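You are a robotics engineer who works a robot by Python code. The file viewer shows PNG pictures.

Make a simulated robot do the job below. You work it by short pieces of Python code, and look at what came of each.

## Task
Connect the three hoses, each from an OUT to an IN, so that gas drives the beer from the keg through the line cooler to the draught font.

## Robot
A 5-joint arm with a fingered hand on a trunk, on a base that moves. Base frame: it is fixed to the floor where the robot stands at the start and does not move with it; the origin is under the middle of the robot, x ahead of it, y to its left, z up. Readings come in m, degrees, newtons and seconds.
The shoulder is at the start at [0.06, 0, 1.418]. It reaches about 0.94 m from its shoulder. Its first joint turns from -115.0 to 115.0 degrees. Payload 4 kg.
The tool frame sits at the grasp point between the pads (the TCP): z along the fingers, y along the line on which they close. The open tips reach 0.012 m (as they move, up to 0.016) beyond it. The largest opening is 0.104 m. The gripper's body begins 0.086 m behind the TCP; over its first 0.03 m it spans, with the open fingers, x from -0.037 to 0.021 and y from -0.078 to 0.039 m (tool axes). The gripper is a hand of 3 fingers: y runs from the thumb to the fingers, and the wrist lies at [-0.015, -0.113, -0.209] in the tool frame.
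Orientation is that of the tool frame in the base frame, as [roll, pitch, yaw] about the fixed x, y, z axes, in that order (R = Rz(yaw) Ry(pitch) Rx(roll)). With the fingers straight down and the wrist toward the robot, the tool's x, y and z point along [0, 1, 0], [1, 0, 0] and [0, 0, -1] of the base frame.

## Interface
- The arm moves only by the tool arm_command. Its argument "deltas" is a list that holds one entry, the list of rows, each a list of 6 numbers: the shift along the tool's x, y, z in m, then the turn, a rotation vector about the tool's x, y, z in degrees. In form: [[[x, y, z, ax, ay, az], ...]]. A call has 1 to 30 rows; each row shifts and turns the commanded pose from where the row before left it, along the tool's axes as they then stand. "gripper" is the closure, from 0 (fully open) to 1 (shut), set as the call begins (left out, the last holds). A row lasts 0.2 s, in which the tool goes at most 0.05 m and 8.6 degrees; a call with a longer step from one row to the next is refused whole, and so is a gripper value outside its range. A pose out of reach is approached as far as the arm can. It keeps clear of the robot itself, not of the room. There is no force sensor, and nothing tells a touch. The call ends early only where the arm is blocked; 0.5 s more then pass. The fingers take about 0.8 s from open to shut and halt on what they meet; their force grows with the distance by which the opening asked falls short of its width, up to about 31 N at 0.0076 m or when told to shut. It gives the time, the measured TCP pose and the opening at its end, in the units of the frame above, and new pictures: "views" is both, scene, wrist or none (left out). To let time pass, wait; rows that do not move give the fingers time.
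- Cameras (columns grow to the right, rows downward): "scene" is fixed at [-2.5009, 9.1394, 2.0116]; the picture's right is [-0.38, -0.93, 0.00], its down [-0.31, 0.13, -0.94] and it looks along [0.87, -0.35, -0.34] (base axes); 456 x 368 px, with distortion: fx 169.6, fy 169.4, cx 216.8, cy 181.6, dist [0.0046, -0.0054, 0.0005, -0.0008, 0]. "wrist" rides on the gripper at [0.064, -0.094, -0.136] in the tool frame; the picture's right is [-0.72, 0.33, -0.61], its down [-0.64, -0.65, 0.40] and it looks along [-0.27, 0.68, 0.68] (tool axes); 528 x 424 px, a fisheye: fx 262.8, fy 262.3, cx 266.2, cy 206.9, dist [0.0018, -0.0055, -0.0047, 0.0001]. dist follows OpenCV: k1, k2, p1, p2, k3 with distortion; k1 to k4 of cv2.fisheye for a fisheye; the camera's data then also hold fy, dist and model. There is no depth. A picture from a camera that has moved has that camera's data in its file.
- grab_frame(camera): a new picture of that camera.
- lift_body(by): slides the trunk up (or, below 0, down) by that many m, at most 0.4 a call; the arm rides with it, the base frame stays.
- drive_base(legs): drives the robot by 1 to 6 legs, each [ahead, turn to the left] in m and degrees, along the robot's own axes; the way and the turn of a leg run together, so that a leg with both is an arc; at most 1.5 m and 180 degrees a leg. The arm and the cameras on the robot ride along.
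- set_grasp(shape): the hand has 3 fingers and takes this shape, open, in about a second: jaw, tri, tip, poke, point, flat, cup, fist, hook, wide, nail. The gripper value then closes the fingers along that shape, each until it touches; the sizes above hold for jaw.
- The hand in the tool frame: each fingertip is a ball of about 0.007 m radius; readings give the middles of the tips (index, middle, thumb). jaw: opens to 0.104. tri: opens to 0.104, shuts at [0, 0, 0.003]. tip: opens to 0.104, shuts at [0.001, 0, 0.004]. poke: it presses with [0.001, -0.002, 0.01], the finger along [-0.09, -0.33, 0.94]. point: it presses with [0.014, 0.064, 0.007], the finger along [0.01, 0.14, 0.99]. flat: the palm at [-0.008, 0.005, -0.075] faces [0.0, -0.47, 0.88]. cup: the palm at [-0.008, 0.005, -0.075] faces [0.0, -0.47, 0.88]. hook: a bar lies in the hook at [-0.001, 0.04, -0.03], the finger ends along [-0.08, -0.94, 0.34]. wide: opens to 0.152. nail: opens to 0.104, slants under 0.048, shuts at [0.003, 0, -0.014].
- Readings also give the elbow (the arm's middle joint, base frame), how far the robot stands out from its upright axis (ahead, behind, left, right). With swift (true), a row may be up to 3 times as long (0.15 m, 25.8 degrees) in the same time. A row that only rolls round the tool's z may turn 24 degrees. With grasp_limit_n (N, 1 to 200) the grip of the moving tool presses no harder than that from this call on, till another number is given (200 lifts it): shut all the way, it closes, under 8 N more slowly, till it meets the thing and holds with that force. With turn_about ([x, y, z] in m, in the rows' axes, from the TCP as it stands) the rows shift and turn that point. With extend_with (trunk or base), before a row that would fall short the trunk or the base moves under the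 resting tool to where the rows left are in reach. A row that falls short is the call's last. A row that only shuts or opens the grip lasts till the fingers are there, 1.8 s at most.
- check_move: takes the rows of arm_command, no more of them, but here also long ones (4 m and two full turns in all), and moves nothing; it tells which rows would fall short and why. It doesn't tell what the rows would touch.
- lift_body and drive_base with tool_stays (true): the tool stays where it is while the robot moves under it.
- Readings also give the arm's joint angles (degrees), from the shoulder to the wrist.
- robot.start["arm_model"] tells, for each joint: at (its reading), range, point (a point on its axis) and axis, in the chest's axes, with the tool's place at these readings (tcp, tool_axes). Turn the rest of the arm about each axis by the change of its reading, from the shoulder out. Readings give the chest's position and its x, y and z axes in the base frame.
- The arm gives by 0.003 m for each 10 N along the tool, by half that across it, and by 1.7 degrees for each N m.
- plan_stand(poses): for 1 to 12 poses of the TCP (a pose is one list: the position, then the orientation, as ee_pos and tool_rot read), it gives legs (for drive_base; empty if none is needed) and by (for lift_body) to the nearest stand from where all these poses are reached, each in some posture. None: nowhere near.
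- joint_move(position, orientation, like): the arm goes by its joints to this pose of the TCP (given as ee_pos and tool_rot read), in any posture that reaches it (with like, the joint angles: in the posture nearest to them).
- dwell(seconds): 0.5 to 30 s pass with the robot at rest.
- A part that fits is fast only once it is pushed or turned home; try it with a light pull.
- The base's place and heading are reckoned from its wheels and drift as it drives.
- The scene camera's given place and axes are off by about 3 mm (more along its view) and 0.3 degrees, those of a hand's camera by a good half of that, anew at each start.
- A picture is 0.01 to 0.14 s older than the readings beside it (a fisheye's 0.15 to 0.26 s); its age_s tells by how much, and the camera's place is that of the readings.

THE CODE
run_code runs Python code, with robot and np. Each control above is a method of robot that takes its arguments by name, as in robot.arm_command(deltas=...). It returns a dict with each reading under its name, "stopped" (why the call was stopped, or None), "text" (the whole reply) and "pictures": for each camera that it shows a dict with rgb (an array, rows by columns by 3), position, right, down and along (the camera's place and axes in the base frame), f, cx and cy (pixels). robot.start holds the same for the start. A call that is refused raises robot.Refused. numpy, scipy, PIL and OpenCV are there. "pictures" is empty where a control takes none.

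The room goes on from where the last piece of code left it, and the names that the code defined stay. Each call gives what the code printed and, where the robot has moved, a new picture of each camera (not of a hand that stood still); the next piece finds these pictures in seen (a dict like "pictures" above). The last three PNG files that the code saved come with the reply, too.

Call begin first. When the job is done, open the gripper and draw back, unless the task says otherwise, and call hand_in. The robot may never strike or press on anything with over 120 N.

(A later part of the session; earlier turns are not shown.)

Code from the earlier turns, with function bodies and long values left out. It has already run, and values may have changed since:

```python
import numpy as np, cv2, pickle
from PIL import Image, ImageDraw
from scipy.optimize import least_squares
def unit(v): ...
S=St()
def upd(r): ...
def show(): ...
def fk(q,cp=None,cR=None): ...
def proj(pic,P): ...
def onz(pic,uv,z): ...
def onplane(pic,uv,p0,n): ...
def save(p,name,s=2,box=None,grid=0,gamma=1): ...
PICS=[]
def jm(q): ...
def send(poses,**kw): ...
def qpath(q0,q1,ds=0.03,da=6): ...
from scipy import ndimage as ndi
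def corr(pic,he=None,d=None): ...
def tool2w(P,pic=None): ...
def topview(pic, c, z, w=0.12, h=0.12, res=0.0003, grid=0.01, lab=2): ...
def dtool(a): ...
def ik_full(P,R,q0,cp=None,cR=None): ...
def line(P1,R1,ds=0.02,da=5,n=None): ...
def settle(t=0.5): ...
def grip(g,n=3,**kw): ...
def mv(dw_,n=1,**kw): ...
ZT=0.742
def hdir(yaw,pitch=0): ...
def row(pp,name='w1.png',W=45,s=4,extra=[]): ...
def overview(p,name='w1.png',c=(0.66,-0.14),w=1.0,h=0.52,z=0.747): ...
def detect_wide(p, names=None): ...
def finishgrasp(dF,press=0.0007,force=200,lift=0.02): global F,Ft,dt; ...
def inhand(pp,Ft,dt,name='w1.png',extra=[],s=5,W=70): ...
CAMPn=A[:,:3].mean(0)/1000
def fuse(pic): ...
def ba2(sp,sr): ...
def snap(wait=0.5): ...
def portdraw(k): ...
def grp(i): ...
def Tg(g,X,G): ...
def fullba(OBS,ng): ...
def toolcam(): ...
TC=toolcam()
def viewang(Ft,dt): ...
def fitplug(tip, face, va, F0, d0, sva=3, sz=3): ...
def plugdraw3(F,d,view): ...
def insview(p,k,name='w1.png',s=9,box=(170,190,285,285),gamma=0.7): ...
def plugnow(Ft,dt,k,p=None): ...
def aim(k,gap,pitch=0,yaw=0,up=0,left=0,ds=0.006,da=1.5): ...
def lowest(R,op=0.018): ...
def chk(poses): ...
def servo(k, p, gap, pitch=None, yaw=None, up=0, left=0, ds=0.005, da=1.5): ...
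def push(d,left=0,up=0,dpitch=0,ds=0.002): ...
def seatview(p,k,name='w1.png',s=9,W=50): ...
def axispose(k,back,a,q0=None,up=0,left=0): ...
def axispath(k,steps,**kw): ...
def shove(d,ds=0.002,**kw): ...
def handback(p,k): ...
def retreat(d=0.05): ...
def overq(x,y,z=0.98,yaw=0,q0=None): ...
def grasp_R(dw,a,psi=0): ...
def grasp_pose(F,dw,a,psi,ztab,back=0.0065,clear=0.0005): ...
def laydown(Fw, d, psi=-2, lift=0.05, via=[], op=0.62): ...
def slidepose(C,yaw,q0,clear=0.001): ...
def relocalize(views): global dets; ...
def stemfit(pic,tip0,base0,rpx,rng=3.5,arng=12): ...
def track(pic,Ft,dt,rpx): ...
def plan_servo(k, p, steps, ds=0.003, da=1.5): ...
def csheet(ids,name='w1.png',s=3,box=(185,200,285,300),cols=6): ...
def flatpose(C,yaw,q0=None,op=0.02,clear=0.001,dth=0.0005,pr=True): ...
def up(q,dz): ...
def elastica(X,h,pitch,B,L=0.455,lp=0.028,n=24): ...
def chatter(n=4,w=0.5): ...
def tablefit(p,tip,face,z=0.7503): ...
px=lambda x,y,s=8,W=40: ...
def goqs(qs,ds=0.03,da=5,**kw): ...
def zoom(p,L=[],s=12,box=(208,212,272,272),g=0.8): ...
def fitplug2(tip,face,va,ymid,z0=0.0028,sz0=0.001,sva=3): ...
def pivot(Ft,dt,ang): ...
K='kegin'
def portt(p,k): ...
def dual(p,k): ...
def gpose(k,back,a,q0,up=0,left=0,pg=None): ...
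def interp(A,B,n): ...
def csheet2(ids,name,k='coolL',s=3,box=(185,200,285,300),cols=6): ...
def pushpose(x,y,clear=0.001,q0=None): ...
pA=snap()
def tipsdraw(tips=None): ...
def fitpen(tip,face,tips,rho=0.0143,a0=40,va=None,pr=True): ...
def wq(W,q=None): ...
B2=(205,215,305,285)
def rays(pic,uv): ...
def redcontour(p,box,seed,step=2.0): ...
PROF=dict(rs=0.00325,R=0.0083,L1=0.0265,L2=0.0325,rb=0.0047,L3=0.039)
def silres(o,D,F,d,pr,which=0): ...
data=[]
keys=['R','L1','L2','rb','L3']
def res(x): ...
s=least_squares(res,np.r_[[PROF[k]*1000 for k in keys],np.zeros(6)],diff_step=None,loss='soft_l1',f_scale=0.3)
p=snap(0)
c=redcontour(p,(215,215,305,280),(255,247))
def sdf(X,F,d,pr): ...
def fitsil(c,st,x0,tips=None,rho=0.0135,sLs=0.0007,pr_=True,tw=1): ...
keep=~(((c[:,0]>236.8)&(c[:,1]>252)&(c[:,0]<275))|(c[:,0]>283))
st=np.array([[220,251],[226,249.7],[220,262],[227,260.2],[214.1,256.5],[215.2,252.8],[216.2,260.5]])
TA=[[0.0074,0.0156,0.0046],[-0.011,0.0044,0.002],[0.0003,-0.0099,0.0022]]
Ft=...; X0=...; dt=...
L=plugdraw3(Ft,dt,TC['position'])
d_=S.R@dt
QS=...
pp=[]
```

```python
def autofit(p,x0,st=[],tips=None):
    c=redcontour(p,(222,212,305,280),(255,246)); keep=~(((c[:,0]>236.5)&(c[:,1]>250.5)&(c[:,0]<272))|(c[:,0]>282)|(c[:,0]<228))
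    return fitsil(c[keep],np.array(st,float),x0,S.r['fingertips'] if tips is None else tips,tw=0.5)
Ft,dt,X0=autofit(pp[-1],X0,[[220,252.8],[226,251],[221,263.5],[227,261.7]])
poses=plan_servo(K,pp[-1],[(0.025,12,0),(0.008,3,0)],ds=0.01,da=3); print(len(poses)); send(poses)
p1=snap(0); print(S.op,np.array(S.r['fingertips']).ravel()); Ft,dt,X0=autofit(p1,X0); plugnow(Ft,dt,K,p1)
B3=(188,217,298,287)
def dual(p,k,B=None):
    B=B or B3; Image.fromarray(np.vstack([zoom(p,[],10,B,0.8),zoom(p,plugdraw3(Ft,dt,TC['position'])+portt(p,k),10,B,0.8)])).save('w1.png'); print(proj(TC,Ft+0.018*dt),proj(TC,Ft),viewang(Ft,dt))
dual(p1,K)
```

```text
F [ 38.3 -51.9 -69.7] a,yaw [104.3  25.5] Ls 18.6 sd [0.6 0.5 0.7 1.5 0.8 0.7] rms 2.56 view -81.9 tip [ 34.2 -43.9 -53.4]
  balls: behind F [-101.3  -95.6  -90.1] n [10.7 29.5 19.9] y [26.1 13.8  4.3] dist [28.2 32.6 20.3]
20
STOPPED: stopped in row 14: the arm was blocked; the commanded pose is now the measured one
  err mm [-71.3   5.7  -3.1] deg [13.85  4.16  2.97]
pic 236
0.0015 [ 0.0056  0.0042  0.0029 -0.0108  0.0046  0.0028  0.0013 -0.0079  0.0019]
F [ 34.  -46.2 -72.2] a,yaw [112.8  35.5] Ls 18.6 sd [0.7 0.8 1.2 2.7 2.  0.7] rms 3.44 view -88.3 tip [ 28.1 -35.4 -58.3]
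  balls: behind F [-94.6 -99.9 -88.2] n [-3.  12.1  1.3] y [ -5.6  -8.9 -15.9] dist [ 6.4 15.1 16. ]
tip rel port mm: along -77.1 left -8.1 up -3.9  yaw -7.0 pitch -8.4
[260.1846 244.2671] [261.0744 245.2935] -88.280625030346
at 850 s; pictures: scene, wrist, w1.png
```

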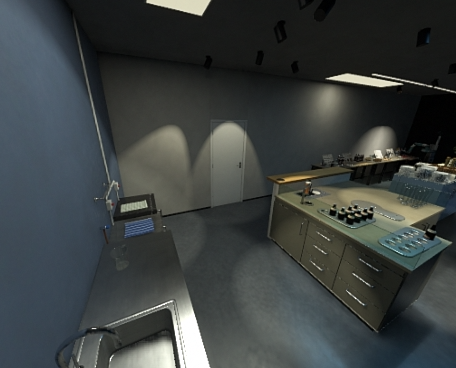

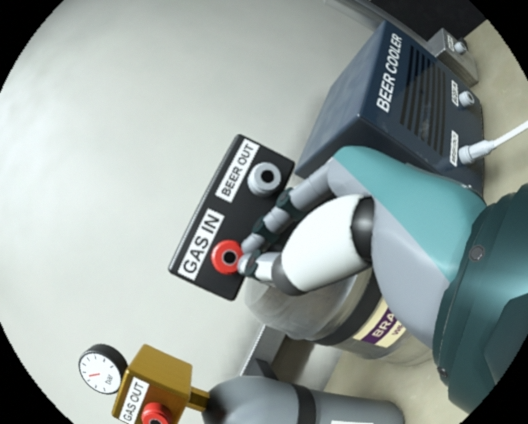

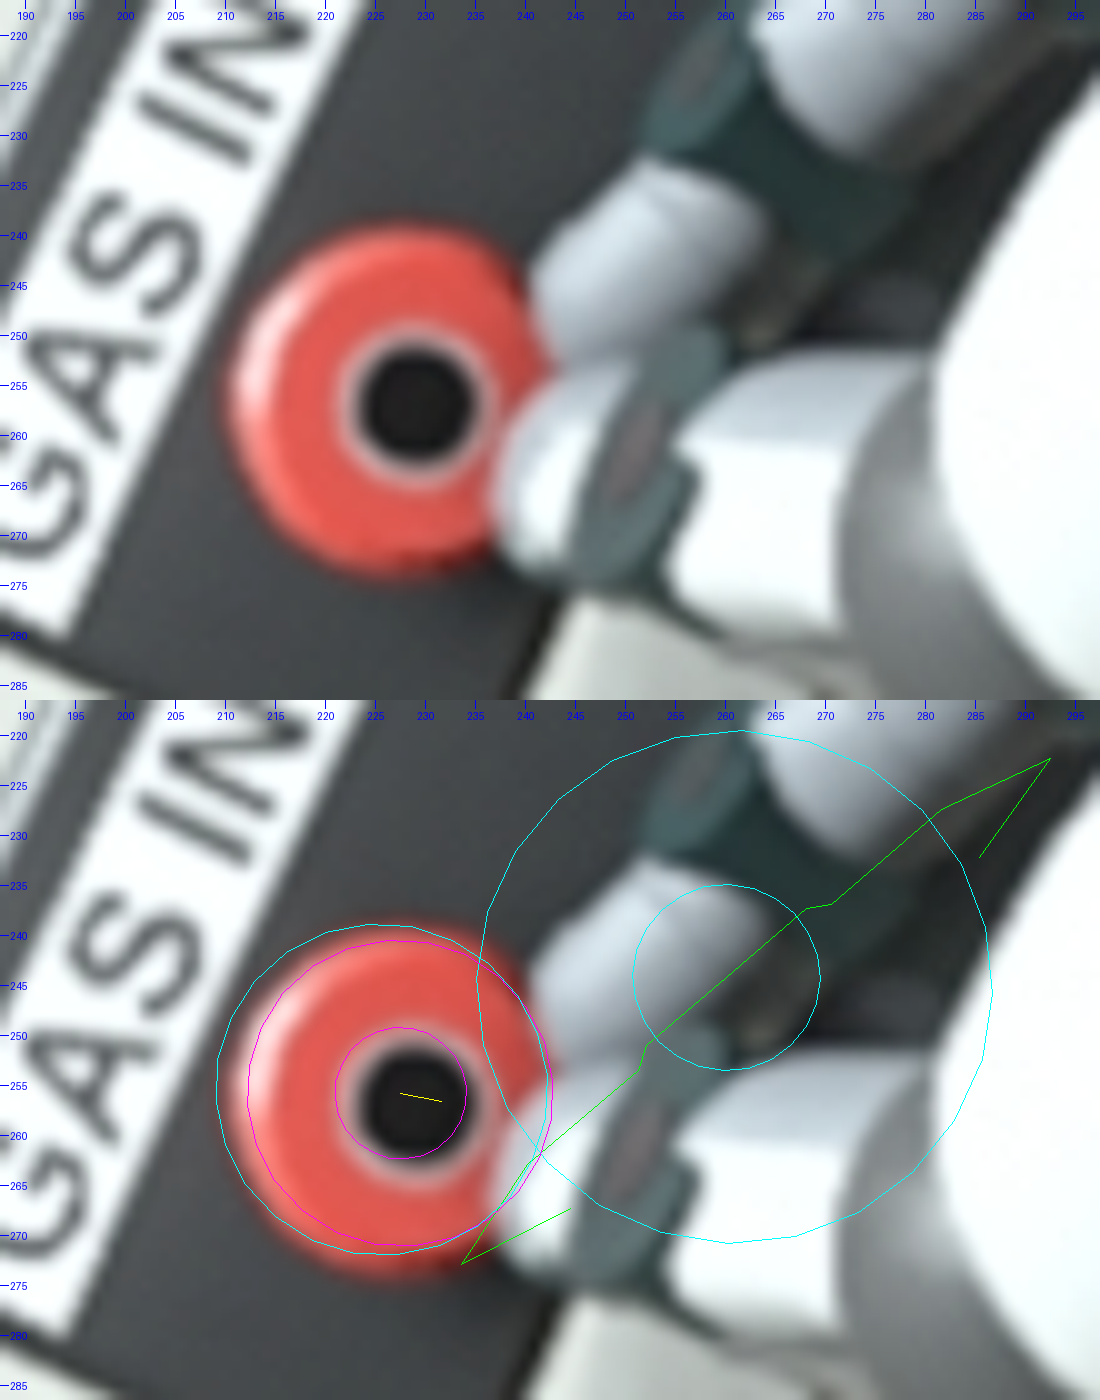

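```python
print(S.r['text']); show()
mv([-0.05,0,0.01],3,gripper=0.62,grasp_limit_n=200)
q=overq(0.66,0.02,1.0,60); print(q,S.q); 
poses=qpath(S.q,q,0.03,6); print('max x',max(P_[0] for P_,_ in poses),'min z',min(P_[2] for P_,_ in poses)); assert max(P_[0] for P_,_ in poses)<0.82 and min(P_[2] for P_,_ in poses)>0.85
send(poses); pA=snap(); overview(pA,'w1.png',c=(0.64,-0.10),h=0.6)
```

```text
t: 850.0
ee_pos: [0.8572, 0.0479, 1.0041]
tool_rot: [-18.0, -72.9, -133.1]
opening: 0.0015
shape: jaw
fingertips: [[0.0056, 0.0042, 0.0029], [-0.0108, 0.0046, 0.0028], [0.0013, -0.0079, 0.0019]]
joint angles: [54.5, 76.5, 0.0, 93.0, 0.0, -89.2, 104.1]
elbow: [0.527, 0.0744, 1.2816]
joints allow a turn about the tool's z of: [0.0, 0.0]
trunk travel left (down, up): [-0.753, 0.237]
robot x, y, heading: [0.1505, 0.0868, 45.0]
stands out: [0.489, 0.286, 0.326, 0.563]
chest position: [0.1504, 0.0842, 1.2404]
chest axes: [[0.7056, 0.7086, 0.0003], [-0.7086, 0.7056, -0.0004], [-0.0005, 0.0001, 1.0]]
stopped in row 14: the arm was blocked; the commanded pose is now the measured one
t 850.0 p [0.8572 0.0479 1.0041] rpy [-18.0, -72.9, -133.1] q [ 54.5  76.5  93.  -89.2 104.1] op 0.0015 base [ 0.1505  0.0868 45.    ] chest [0.1504 0.0842 1.2404]
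[60.7825 39.8028 98.8526 41.3299 14.3042] [ 55.3  73.  104.2 -96.6 104.6]
max x 0.8538232541689824 min z 0.9236639803541367
Traceback (most recent call last):
  File "code159", line 5, in <module>
    poses=qpath(S.q,q,0.03,6); print('max x',max(P_[0] for P_,_ in poses),'min z',min(P_[2] for P_,_ in poses)); assert max(P_[0] for P_,_ in poses)<0.82 and min(P_[2] for P_,_ in poses)>0.85
                                                                                                                        ^^^^^^^^^^^^^^^^^^^^^^^^^^^^^^^^^^^^^^^^^^^^^^^^^^^^^^^^^^^^^^^^^^^^^^^
AssertionError
at 851 s; pictures: scene, wrist
```

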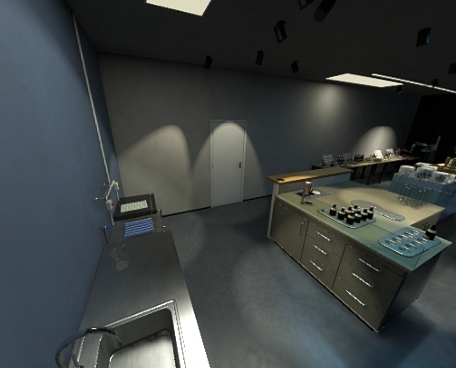

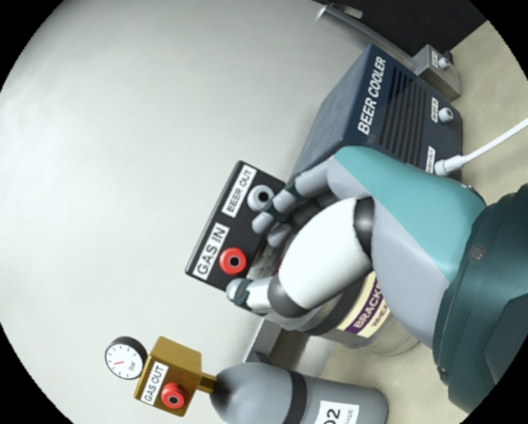

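```python
HP=np.array([[0.013,0.02,0.004],[-0.017,0.02,0.004],[0,0.02,0.011],[0,-0.02,0.010],[0.007,-0.025,0.003],[0.02,0.04,-0.04],[-0.022,0.04,-0.04],[0.024,0.041,-0.08],[-0.028,0.041,-0.08],[0.024,-0.06,-0.06],[-0.025,-0.06,-0.06],
             [0.021,-0.078,-0.1],[-0.037,-0.078,-0.1],[0.021,0.039,-0.11],[-0.037,0.039,-0.11]]+[np.array(CAMPn)+o for o in 0.02*np.vstack([np.eye(3),-np.eye(3)])])
def clearance(p,R):
    W=p+HP@R.T; x,y,z=W.T
    top=np.where(y>0.16,1.125,np.where(y>-0.06,1.075,np.where(y>-0.37,0.966,1.15)))
    front=np.where(y>0.16,0.872,np.where(y>-0.06,0.876,np.where(y>-0.37,0.882,0.888)))
    c=np.maximum(front-x,z-top); t=np.where(x>0.43,z-np.where(y>0.34,0.9,ZT),1)
    return c.min(),t.min()
_send0=send if '_send0' not in globals() else _send0
def send(poses,margin=0.012,tmargin=-0.004,**kw):
    cl=np.array([clearance(*P_) for P_ in poses]); c0=clearance(S.p,S.R)
    assert cl[:,0].min()>=min(margin,c0[0]-0.001) and cl[:,1].min()>=min(tmargin,c0[1]-0.001),('too close',cl.min(0))
    return _send0(poses,**kw)
print(clearance(S.p,S.R))
q1=ik_full(S.p+[-0.08,0,0.03],S.R,S.q)[0]; q=overq(0.66,0.02,1.0,60)
goqs([S.q,q1,q],ds=0.03,da=6); pA=snap(); overview(pA,'w1.png',c=(0.64,-0.10),h=0.6)
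```

```text
(np.float64(0.048613853278497876), np.float64(0.20186777425327962))
  err mm [-0.6 -3.4  0.2] deg [-0.05 -0.09  0.4 ]
pic 237
at 858 s; pictures: scene, wrist, w1.png
```

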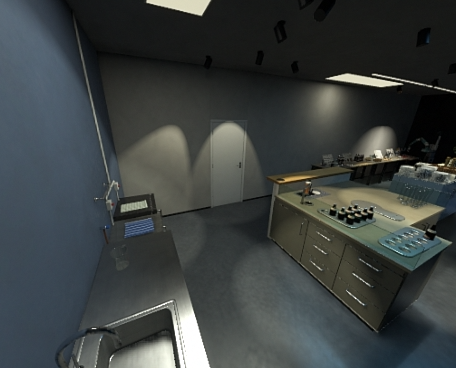

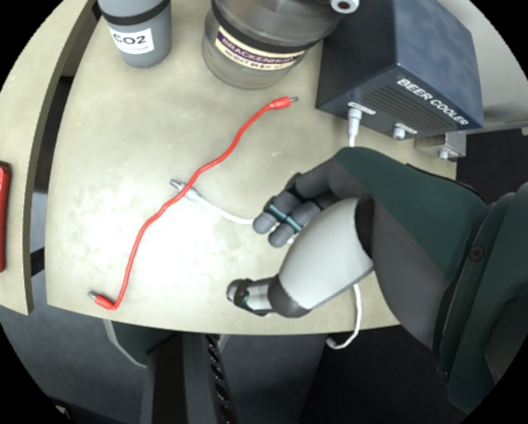

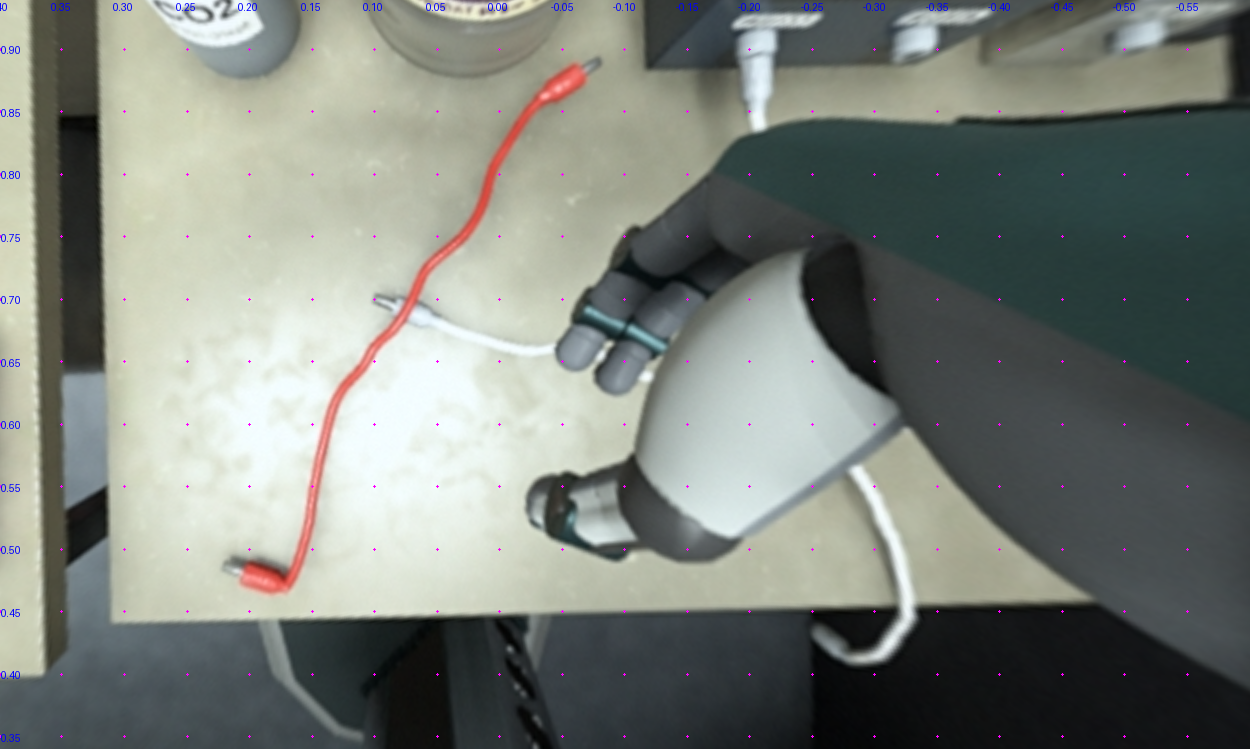

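```python
upd(robot.lift_body(by=0.16))
def shoulder(): return S.cp[:2]+0.06*hdir(S.base[2])[:2]
def azim(C): v=np.array(C[:2])-shoulder(); return np.degrees(np.arctan2(v[1],v[0]))
C=np.array([0.478,0.19]); print(azim(C))
qa,Pa,Ra=flatpose(C,82,[S.base[2]-azim(C),100,110,-70,20],dth=0.0005,op=0.017)
qs=[S.q,up(qa,0.2),up(qa,0.08),up(qa,0.025)]
assert chk([fk(q) for q in qs[1:]+[qa]])
goqs(qs,ds=0.03,da=6,gripper=0.68); settle(); p=snap()
Image.fromarray(topview(p,(0.48,0.19),0.7503,0.10,0.10,0.000125,0.01,1)).save('w1.png')
```

```text
12.533386245878832
[ 37.6 107.5 106.  -77.4  19.5] a 13.4 cost 0.0 tips z [0.0121 0.008  0.0085]
would fall short: row 1 (row 1: the arm can't take that pose from this posture; short by 0.244 m and 37.0 degrees; another posture of the arm reaches the last pose; with extend_with the robot looks for a place from which the rows are in reach)
Traceback (most recent call last):
  File "code161", line 8, in <module>
    assert chk([fk(q) for q in qs[1:]+[qa]])
           ~~~^^^^^^^^^^^^^^^^^^^^^^^^^^^^^^
AssertionError
at 861 s; pictures: scene, wrist
```

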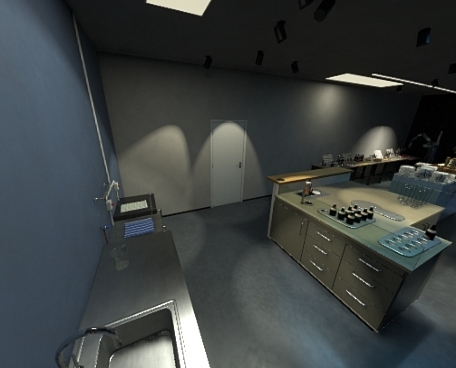

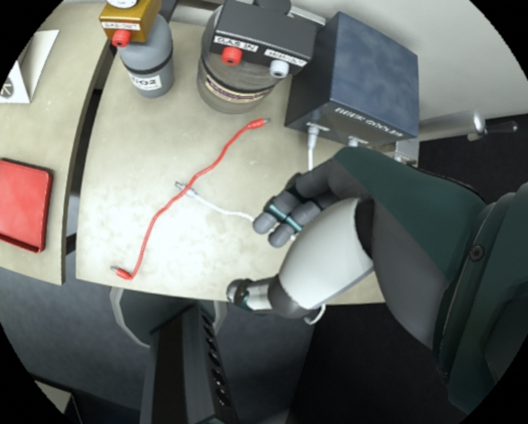

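```python
print(np.round(qs,1))
qm,_,_=flatpose((0.56,0.19),88,qa,dth=0.0005,op=0.017)
qs=[S.q,up(qm,0.18),up(qa,0.07),up(qa,0.025)]; print(np.round(qs,1))
poses=sum([qpath(a,b,0.035,7) for a,b in zip(qs,qs[1:]+[qa])],[]); print(len(poses))
assert chk(poses)
goqs(qs,ds=0.03,da=6,gripper=0.68); settle(); p=snap()
Image.fromarray(topview(p,(0.48,0.19),0.7503,0.10,0.10,0.000125,0.01,1)).save('w1.png')
```

```text
[[ 61.2  39.7  98.8  41.4  13.5]
 [ 37.6  75.7 142.6 -82.2  19.5]
 [ 37.6  95.5 122.  -81.4  19.5]
 [ 37.6 103.7 111.3 -78.9  19.5]]
[ 38.5 100.3  99.4 -60.2  10.8] a 7.0 cost 0.0 tips z [0.0102 0.008  0.0085]
[[ 61.2  39.7  98.8  41.4  13.5]
 [ 38.5  69.9 130.5 -61.   10.8]
 [ 37.6  97.  120.1 -81.1  19.5]
 [ 37.6 103.7 111.3 -78.9  19.5]]
22
every row is in reach
  err mm [ 1.2  1.9 -2.4] deg [0.15 0.01 0.1 ]
pic 238
at 867 s; pictures: scene, wrist, w1.png
```

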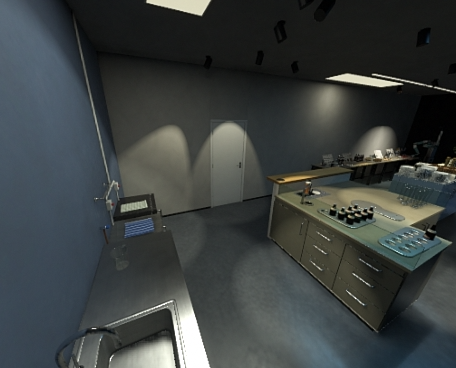

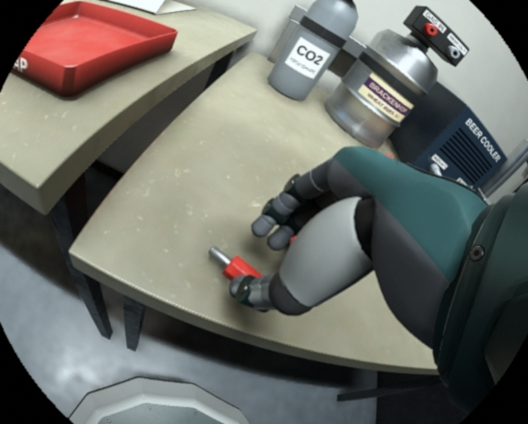

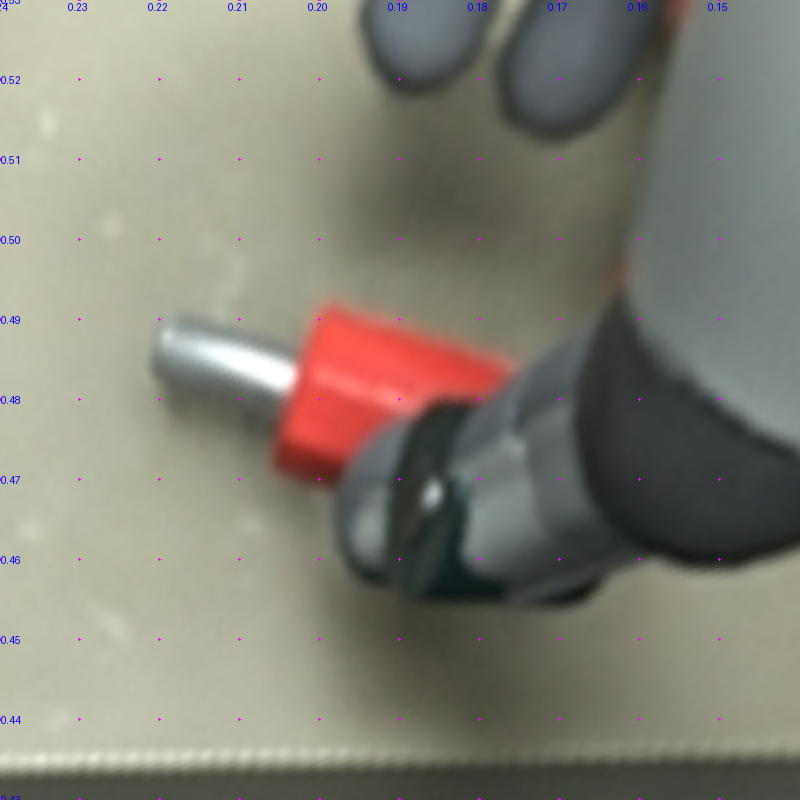

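```python
F=np.array([0.4818,0.2028,0.7503]); dw=hdir(73); C=F-0.012*dw
qa,Pa,Ra=flatpose(C,76,S.q,dth=0.0005,op=0.017,clear=0.0005)
send(line(Pa+[0,0,0.006],Ra,ds=0.006,da=2),gripper=0.72); send(line(Pa,Ra,ds=0.003)); r=settle(); print('tips z',tool2w(r['fingertips'])[:,2])
grip(1,6,grasp_limit_n=3); p1=snap(0)
qs=[S.q]+[flatpose(C+np.array(o),y,S.q,dth=0.0003,op=0.016,clear=c)[0] for y,c,o in [(84,0.0005,(0.004,0,0)),(93,0.0002,(0.01,0,0))]]
goqs(qs,ds=0.004,da=2.5); r=settle(); print('tips z',tool2w(r['fingertips'])[:,2])
grip(1,4,grasp_limit_n=15); p2=snap(0); mv([0.005,0,0.02],2); p3=snap(0); print(S.op,np.array(S.r['fingertips']).ravel())
Ft=np.array([0.011,-0.001,0.004]); dt=dtool(7); row([p1,p2,p3],W=40,s=7)
```

```text
[ 38.1 110.3 104.4 -82.2  26.5] a 19.4 cost 0.0 tips z [0.0132 0.0075 0.008 ]
  err mm [-1.2 -0.5  0.3] deg [-0.28  0.17  0.12]
  err mm [-0.7 -0.1  0.8] deg [-0.17 -0.33 -0.04]
tips z [0.7566 0.7501 0.7497]
opening 0.0134 [ 0.0064  0.0121  0.0034 -0.0113  0.0121  0.0041 -0.0001 -0.0172  0.0034]
pic 239
[ 37.2 106.9 105.8 -76.2  17.4] a 11.9 cost 0.0 tips z [0.0112 0.0075 0.0078]
[ 36.3 103.8 106.2 -70.    7.3] a 4.7 cost 0.0 tips z [0.0088 0.0072 0.0075]
  err mm [ 0.  -0.4  1.5] deg [ 0.01  0.25 -0.3 ]
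tips z [0.7514 0.7501 0.751 ]
opening 0.0119 [ 0.0061  0.0111  0.0035 -0.0109  0.0107  0.0045  0.0003 -0.0155  0.0032]
pic 240
pic 241
0.0119 [ 0.0057  0.0119  0.0044 -0.0109  0.0107  0.0045  0.0003 -0.0155  0.0032]
at 877 s; pictures: scene, wrist, w1.png
```

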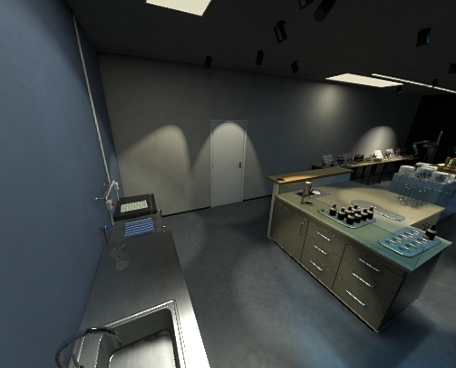

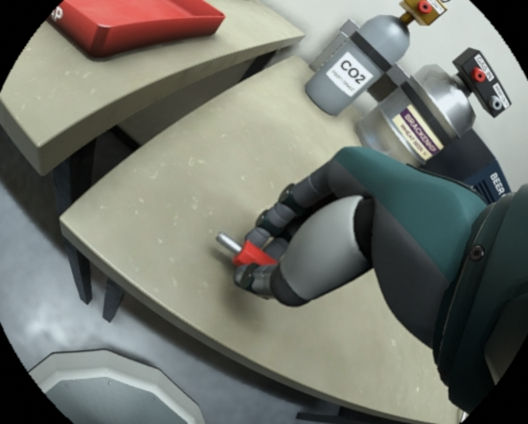

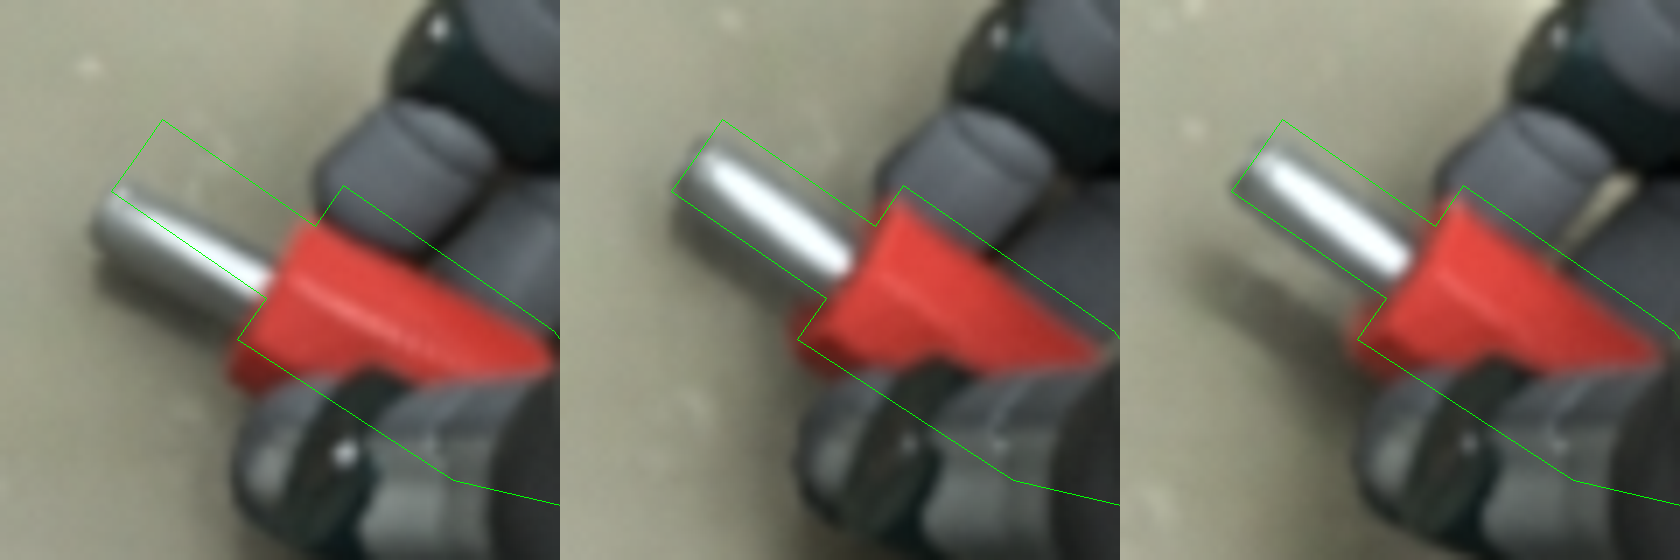

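```python
G=np.array([0.76,0.17,0.75]); e=hdir(236)
WL=[((0.51,0.21,0.84),88,8),((0.565,0.22,1.0),80,20),((0.65,0.22,1.14),70,25),((0.72,0.215,1.24),60,28),((0.765,0.205,1.315),50,30)]
WD=[]
for b,r_,y,pt in ((3,0.51,45,30),(20,0.485,30,28),(40,0.485,10,22),(60,0.485,-12,14),(78,0.487,-28,5),(87.5,0.49,-30,0)):
    J=G+r_*(np.sin(np.radians(b))*e+np.array([0,0,np.cos(np.radians(b))])); WD.append((J+0.036*hdir(y,pt),y,pt))
QS=wq(WL+WD); print(np.round(QS,1)); print(np.round([w[0] for w in WD],3))
assert chk(sum([qpath(a,b,0.06,12) for a,b in zip(QS[:-1],QS[1:])],[]))
goqs(QS[:6],ds=0.03,da=5); p=snap(1.5); print(S.op,np.array(S.r['fingertips']).ravel()); row([p],W=40,s=7)
```

```text
[[  36.4  100.4  109.7  -69.9    7.5]
 [  36.7  104.9  113.6 -101.7   16.1]
 [  37.3   75.5  137.   -95.    30.2]
 [  39.1   39.   142.1  -57.5   39.3]
 [  40.5   22.3  132.   -25.6   47.3]
 [  41.9   16.7  120.7   -4.7   54.8]
 [  45.4   21.1  121.7   -9.3   56. ]
 [  59.2   21.3  133.8  -18.7   56.1]
 [  76.9   32.4  133.9  -21.9   55.8]
 [  91.1   54.4  118.1  -16.    61.2]
 [  98.3   78.5   92.    -2.2   69. ]
 [  99.8   93.3   72.1    8.4   69.4]]
[[ 0.767  0.17   1.277]
 [ 0.695  0.048  1.223]
 [ 0.619 -0.083  1.135]
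 [ 0.559 -0.185  1.001]
 [ 0.525 -0.242  0.854]
 [ 0.517 -0.254  0.771]]
every row is in reach
  err mm [-1.  -3.1  1.1] deg [-0.21  0.02 -0.19]
pic 242
0.0111 [ 0.0061  0.0111  0.004  -0.0109  0.0107  0.0045  0.0003 -0.0155  0.0032]
at 885 s; pictures: scene, wrist, w1.png
```

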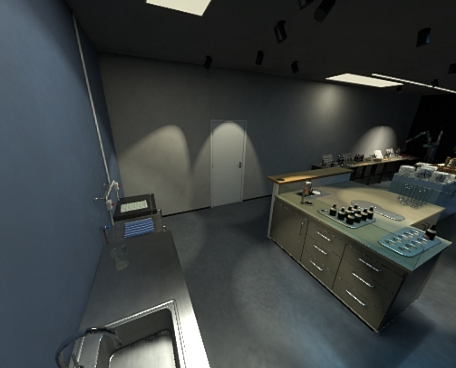

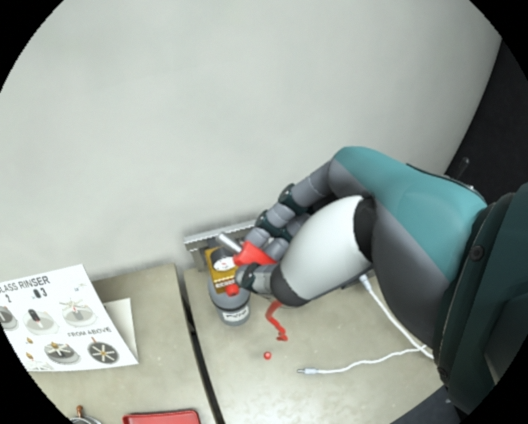

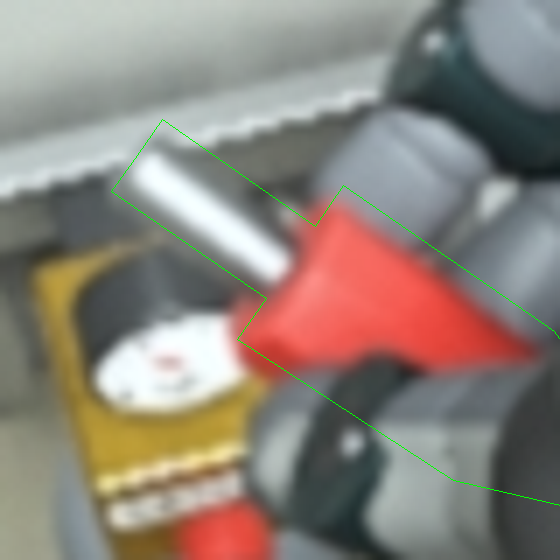

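```python
def reddot(p,box=(230,315,330,390)):
    a=np.array(p['rgb']).astype(float)[box[1]:box[3],box[0]:box[2]]; r=ndi.uniform_filter(a[...,0]-(a[...,1]+a[...,2])/2,6); i=np.unravel_index(r.argmax(),r.shape); return np.array([i[1]+box[0],i[0]+box[1]],float)
for i in range(4):
    p=snap(0.5 if i else 2); print(onz(p,reddot(p),0.83))
goqs([S.q]+QS[6:8],ds=0.02,da=4); pa=snap(0)
goqs([S.q]+QS[8:],ds=0.025,da=5); pb=snap(0); print(S.op,np.array(S.r['fingertips']).ravel(),tool2w(S.r['fingertips'])[:,2])
Image.fromarray(np.hstack([np.array(save(x,None,1)) for x in (p,pa,pb)])).save('w2.png')
```

```text
pic 243
[0.8145 0.1531 0.83  ]
pic 244
[0.8052 0.1662 0.83  ]
pic 245
[0.8188 0.1415 0.83  ]
pic 246
[0.8137 0.1509 0.83  ]
  err mm [ 2.2  0.5 -1.8] deg [ 0.    0.02 -0.15]
pic 247
  err mm [ 2.6  2.6 -1.7] deg [0.32 0.34 0.4 ]
pic 248
0.0111 [ 0.0071  0.011   0.004  -0.0109  0.0107  0.0045  0.0005 -0.0166  0.0035] [0.7624 0.7605 0.7779]
at 904 s; pictures: scene, wrist, w2.png
```

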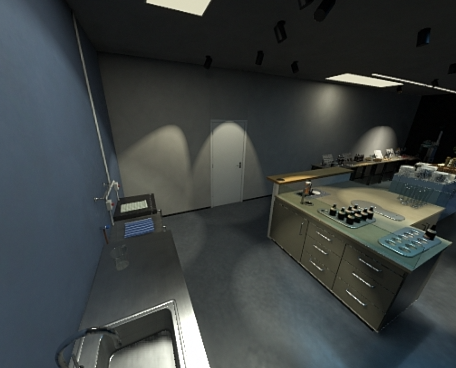

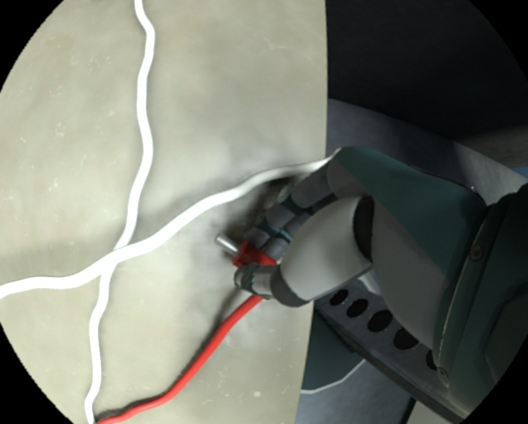

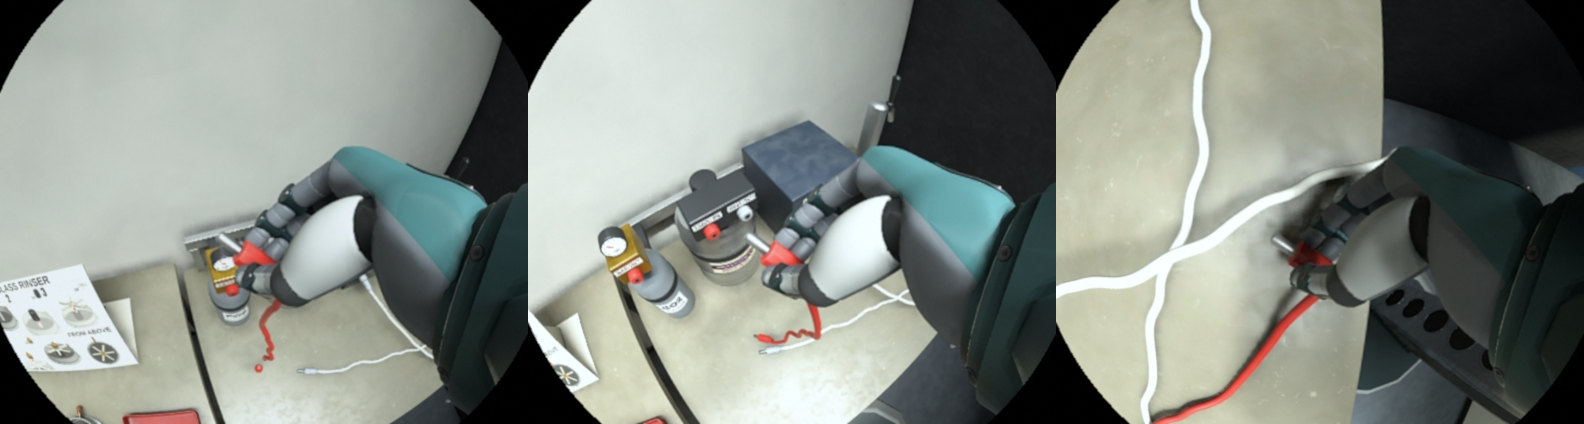

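```python
mv([0,0,-0.006],2); grip(0.74,3); mv([0,0,0.06],2)
q=overq(0.70,0.03,0.98,65); goqs([S.q,up(S.q,0.1),q],da=6,gripper=0.6); pA=snap(); overview(pA,'w1.png',c=(0.64,-0.10),h=0.6)
```

```text
opening 0.0266 [ 0.0068  0.0206  0.0037 -0.0114  0.0212  0.0041  0.0002 -0.0224  0.0037]
  err mm [-2.1 -2.4  1.3] deg [-0.14 -0.06  0.4 ]
pic 249
at 913 s; pictures: scene, wrist, w1.png
```

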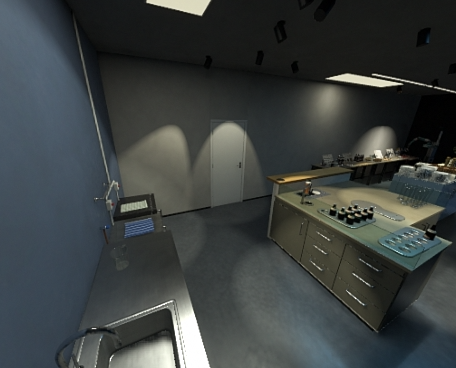

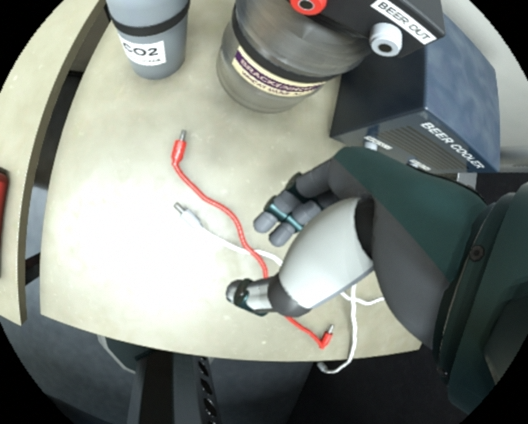

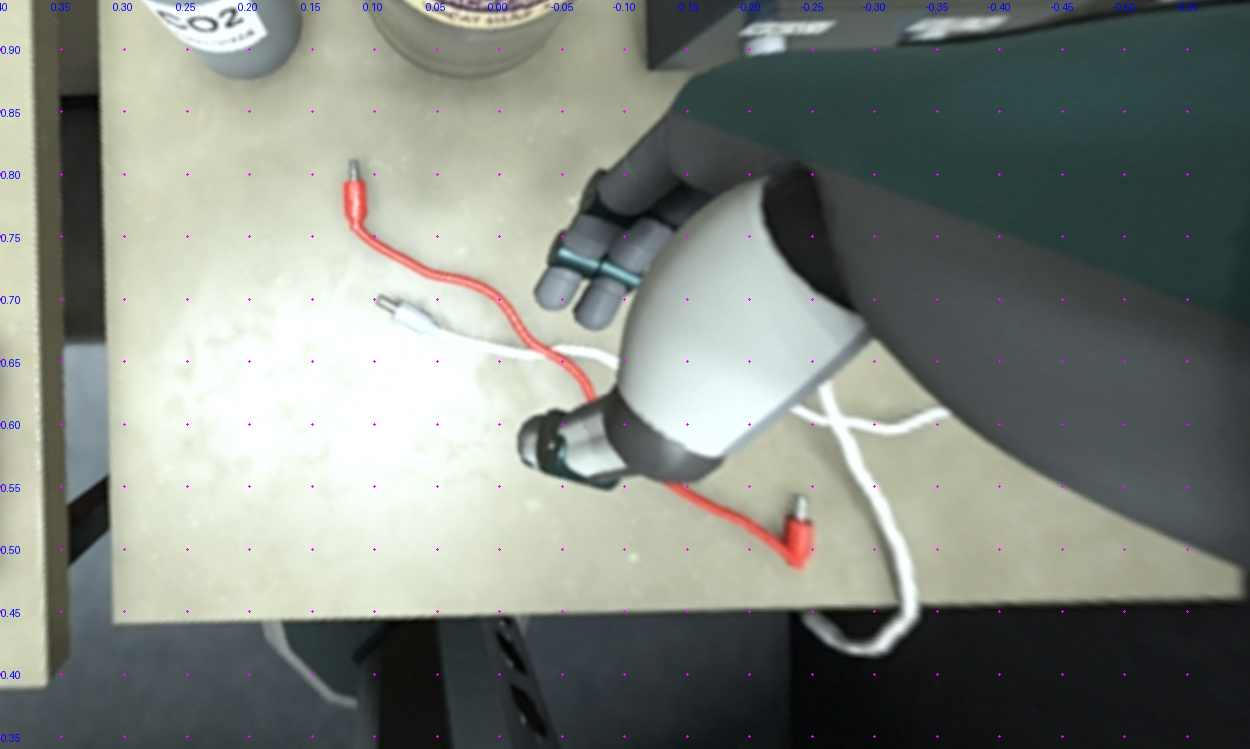

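```python
upd(robot.lift_body(by=-0.16))
def pushpose(x,y,clear=0.001,q0=None,dy=90): return flatpose((x,y),azim((x,y))+dy,q0,op=0.0,clear=clear,dth=0.0005,pr=False)[0]
WP=[pushpose(x,y) for x,y in [(0.790,0.078),(0.790,0.095),(0.788,0.112),(0.782,0.128),(0.772,0.143),(0.76,0.152)]]
goqs([S.q,up(WP[0],0.08),up(WP[0],0.015)],gripper=0.98,grasp_limit_n=10); p0=snap(0)
goqs([S.q]+WP,ds=0.006); p1=snap(0)
mv([0.012,-0.008,0.0],2); mv([0,0,0.05],2); p2=snap()
Image.fromarray(np.hstack([topview(x,(0.76,0.11),0.7503,0.18,0.18,0.0003,0.01,2) for x in (p0,p1,p2)])).save('w1.png')
```

```text
err mm [-0.   0.5 -2.8] deg [-0.12  0.27  0.28]
pic 250
  err mm [-0.5 -1.1  0.5] deg [ 0.04 -0.41 -0.23]
pic 251
pic 252
at 925 s; pictures: scene, wrist, w1.png
```

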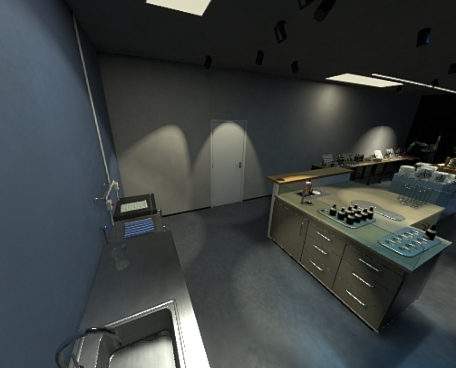

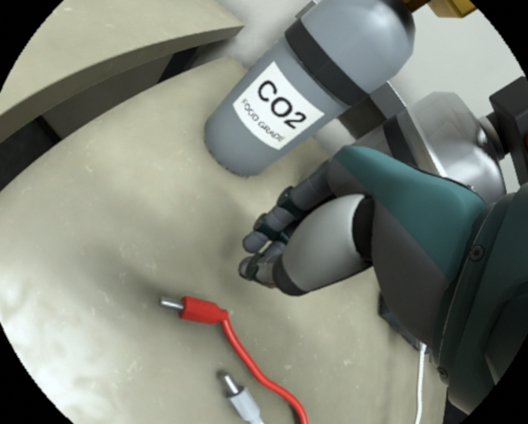

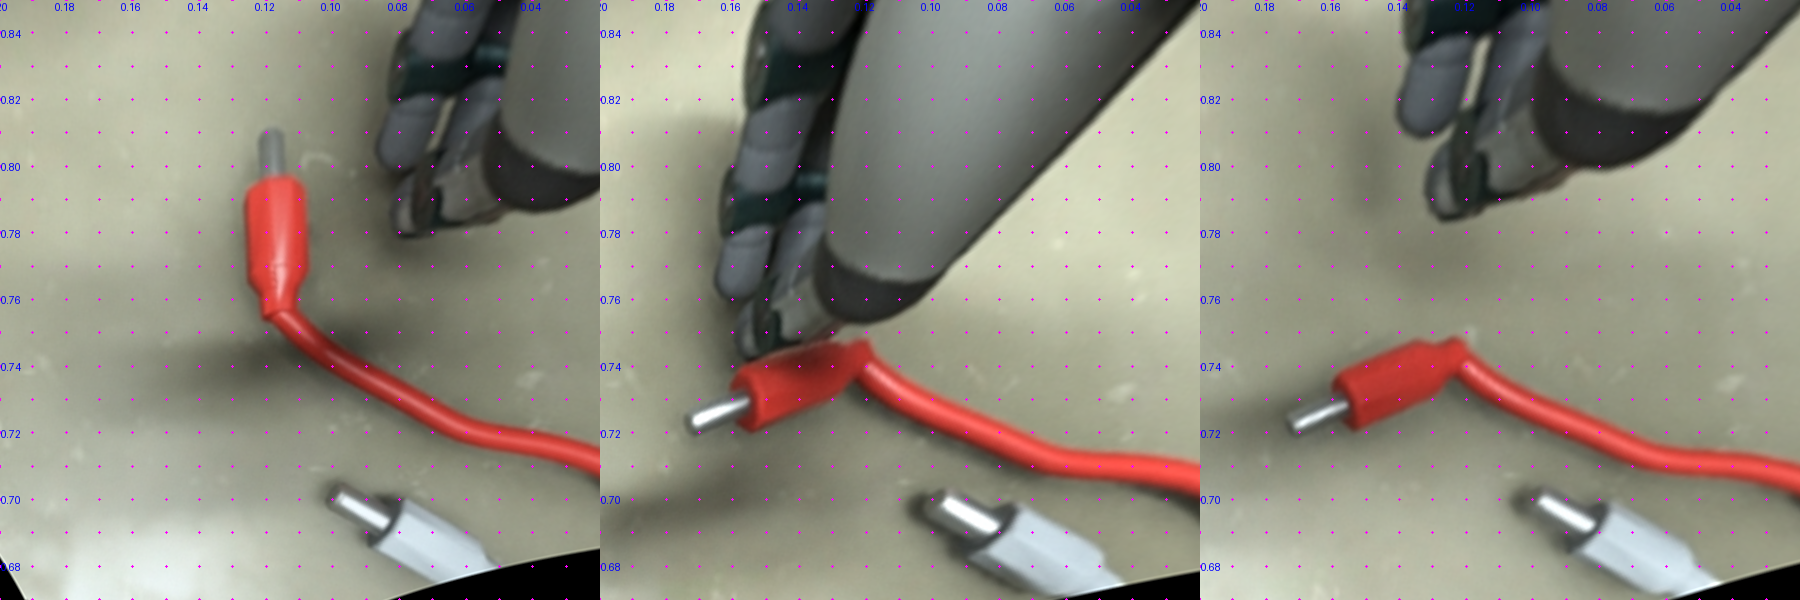

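```python
C=np.array([0.734,0.144])
qa,Pa,Ra=flatpose(C,100,dth=0.0005,op=0.017)
goqs([S.q,up(qa,0.04),up(qa,0.02)],ds=0.015,gripper=0.68); settle(); p=snap()
Image.fromarray(topview(p,(0.735,0.145),0.7503,0.10,0.10,0.000125,0.01,1)).save('w1.png')
```

```text
[ 44.   72.9  99.4 -31.6 -11.1] a -7.0 cost 0.0 tips z [0.008  0.0099 0.0085]
  err mm [ 0.5 -2.  -0.7] deg [ 0.07 -0.25 -0.14]
pic 253
at 928 s; pictures: scene, wrist, w1.png
```

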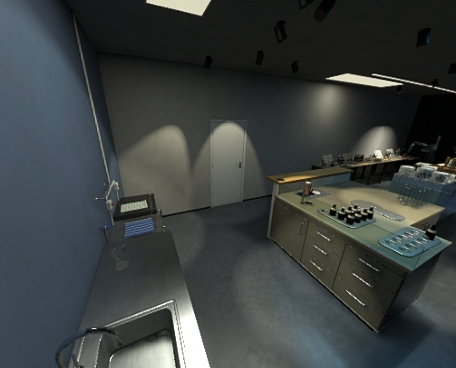

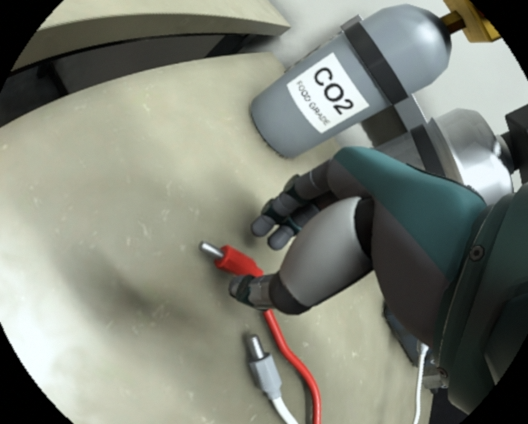

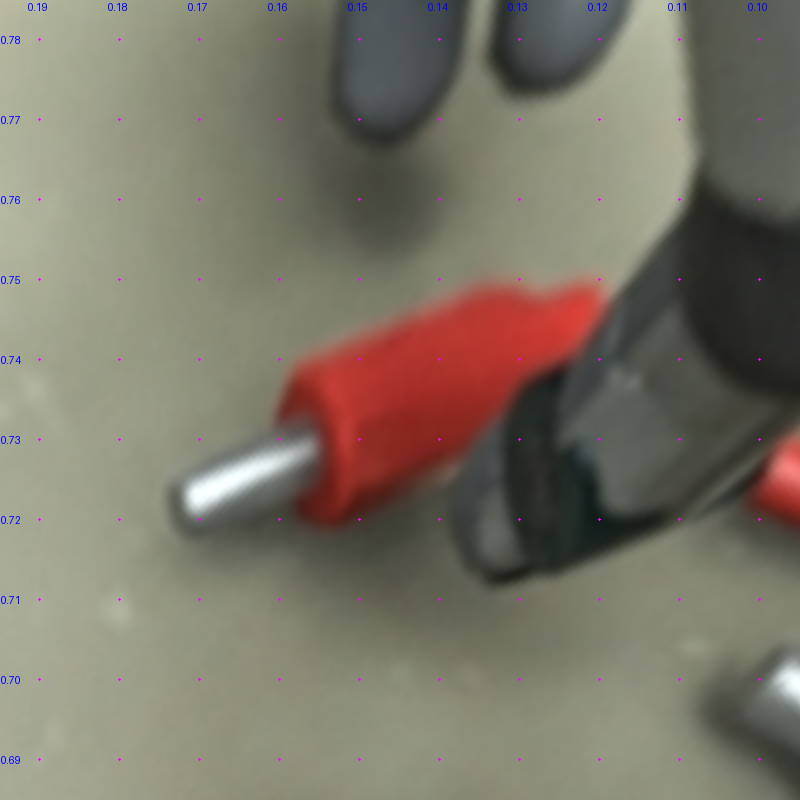

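```python
F=np.array([0.7292,0.1555,0.7503]); dw=hdir(114); J=F-0.036*dw
def aboutJ(J,y,clear=0.0007,hy=None,s=0.024): return flatpose(J+s*hdir(y),y if hy is None else hy,S.q,dth=0.0005,op=0.016,clear=clear)
qa,Pa,Ra=aboutJ(J,114,hy=108)
goqs([S.q,up(qa,0.008),qa],ds=0.005,da=3,gripper=0.7); grip(1,6,grasp_limit_n=3); p1=snap(0)
goqs([S.q]+[aboutJ(J,y+6,hy=y)[0] for y in (100,90,80,70)],ds=0.005,da=3); p2=snap(0)
grip(0.68,3); mv([0,0,0.012],1); p=snap()
Image.fromarray(topview(p,(0.75,0.145),0.7503,0.10,0.10,0.000125,0.01,1)).save('w1.png')
```

```text
[ 43.2  73.4 100.5 -36.  -20.3] a -13.5 cost 0.0 tips z [0.0077 0.0114 0.0082]
  err mm [-1.1  0.6  0.6] deg [ 0.   -0.07  0.19]
opening 0.0141 [ 0.007   0.0119  0.0039 -0.0112  0.0143  0.0031  0.0004 -0.0164  0.0031]
pic 254
[ 43.8  73.   98.7 -31.1 -10.9] a -6.9 cost 0.0 tips z [0.0077 0.0095 0.0082]
[ 44.5  73.2  97.3 -28.4   0.7] a 0.4 cost 0.0 tips z [0.008  0.0077 0.0082]
[ 45.3  74.1  98.2 -33.6  12.3] a 8.1 cost 0.0 tips z [0.0103 0.0077 0.0082]
[ 46.   76.1  99.4 -41.9  24. ] a 17.2 cost 0.0 tips z [0.0128 0.0077 0.0082]
  err mm [ 0.2 -0.8  0.1] deg [ 0.03  0.18 -0.05]
pic 255
opening 0.0344 [ 0.006   0.0237  0.0039 -0.0104  0.0245  0.0039  0.0001 -0.0267  0.0025]
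pic 256
at 939 s; pictures: scene, wrist, w1.png
```

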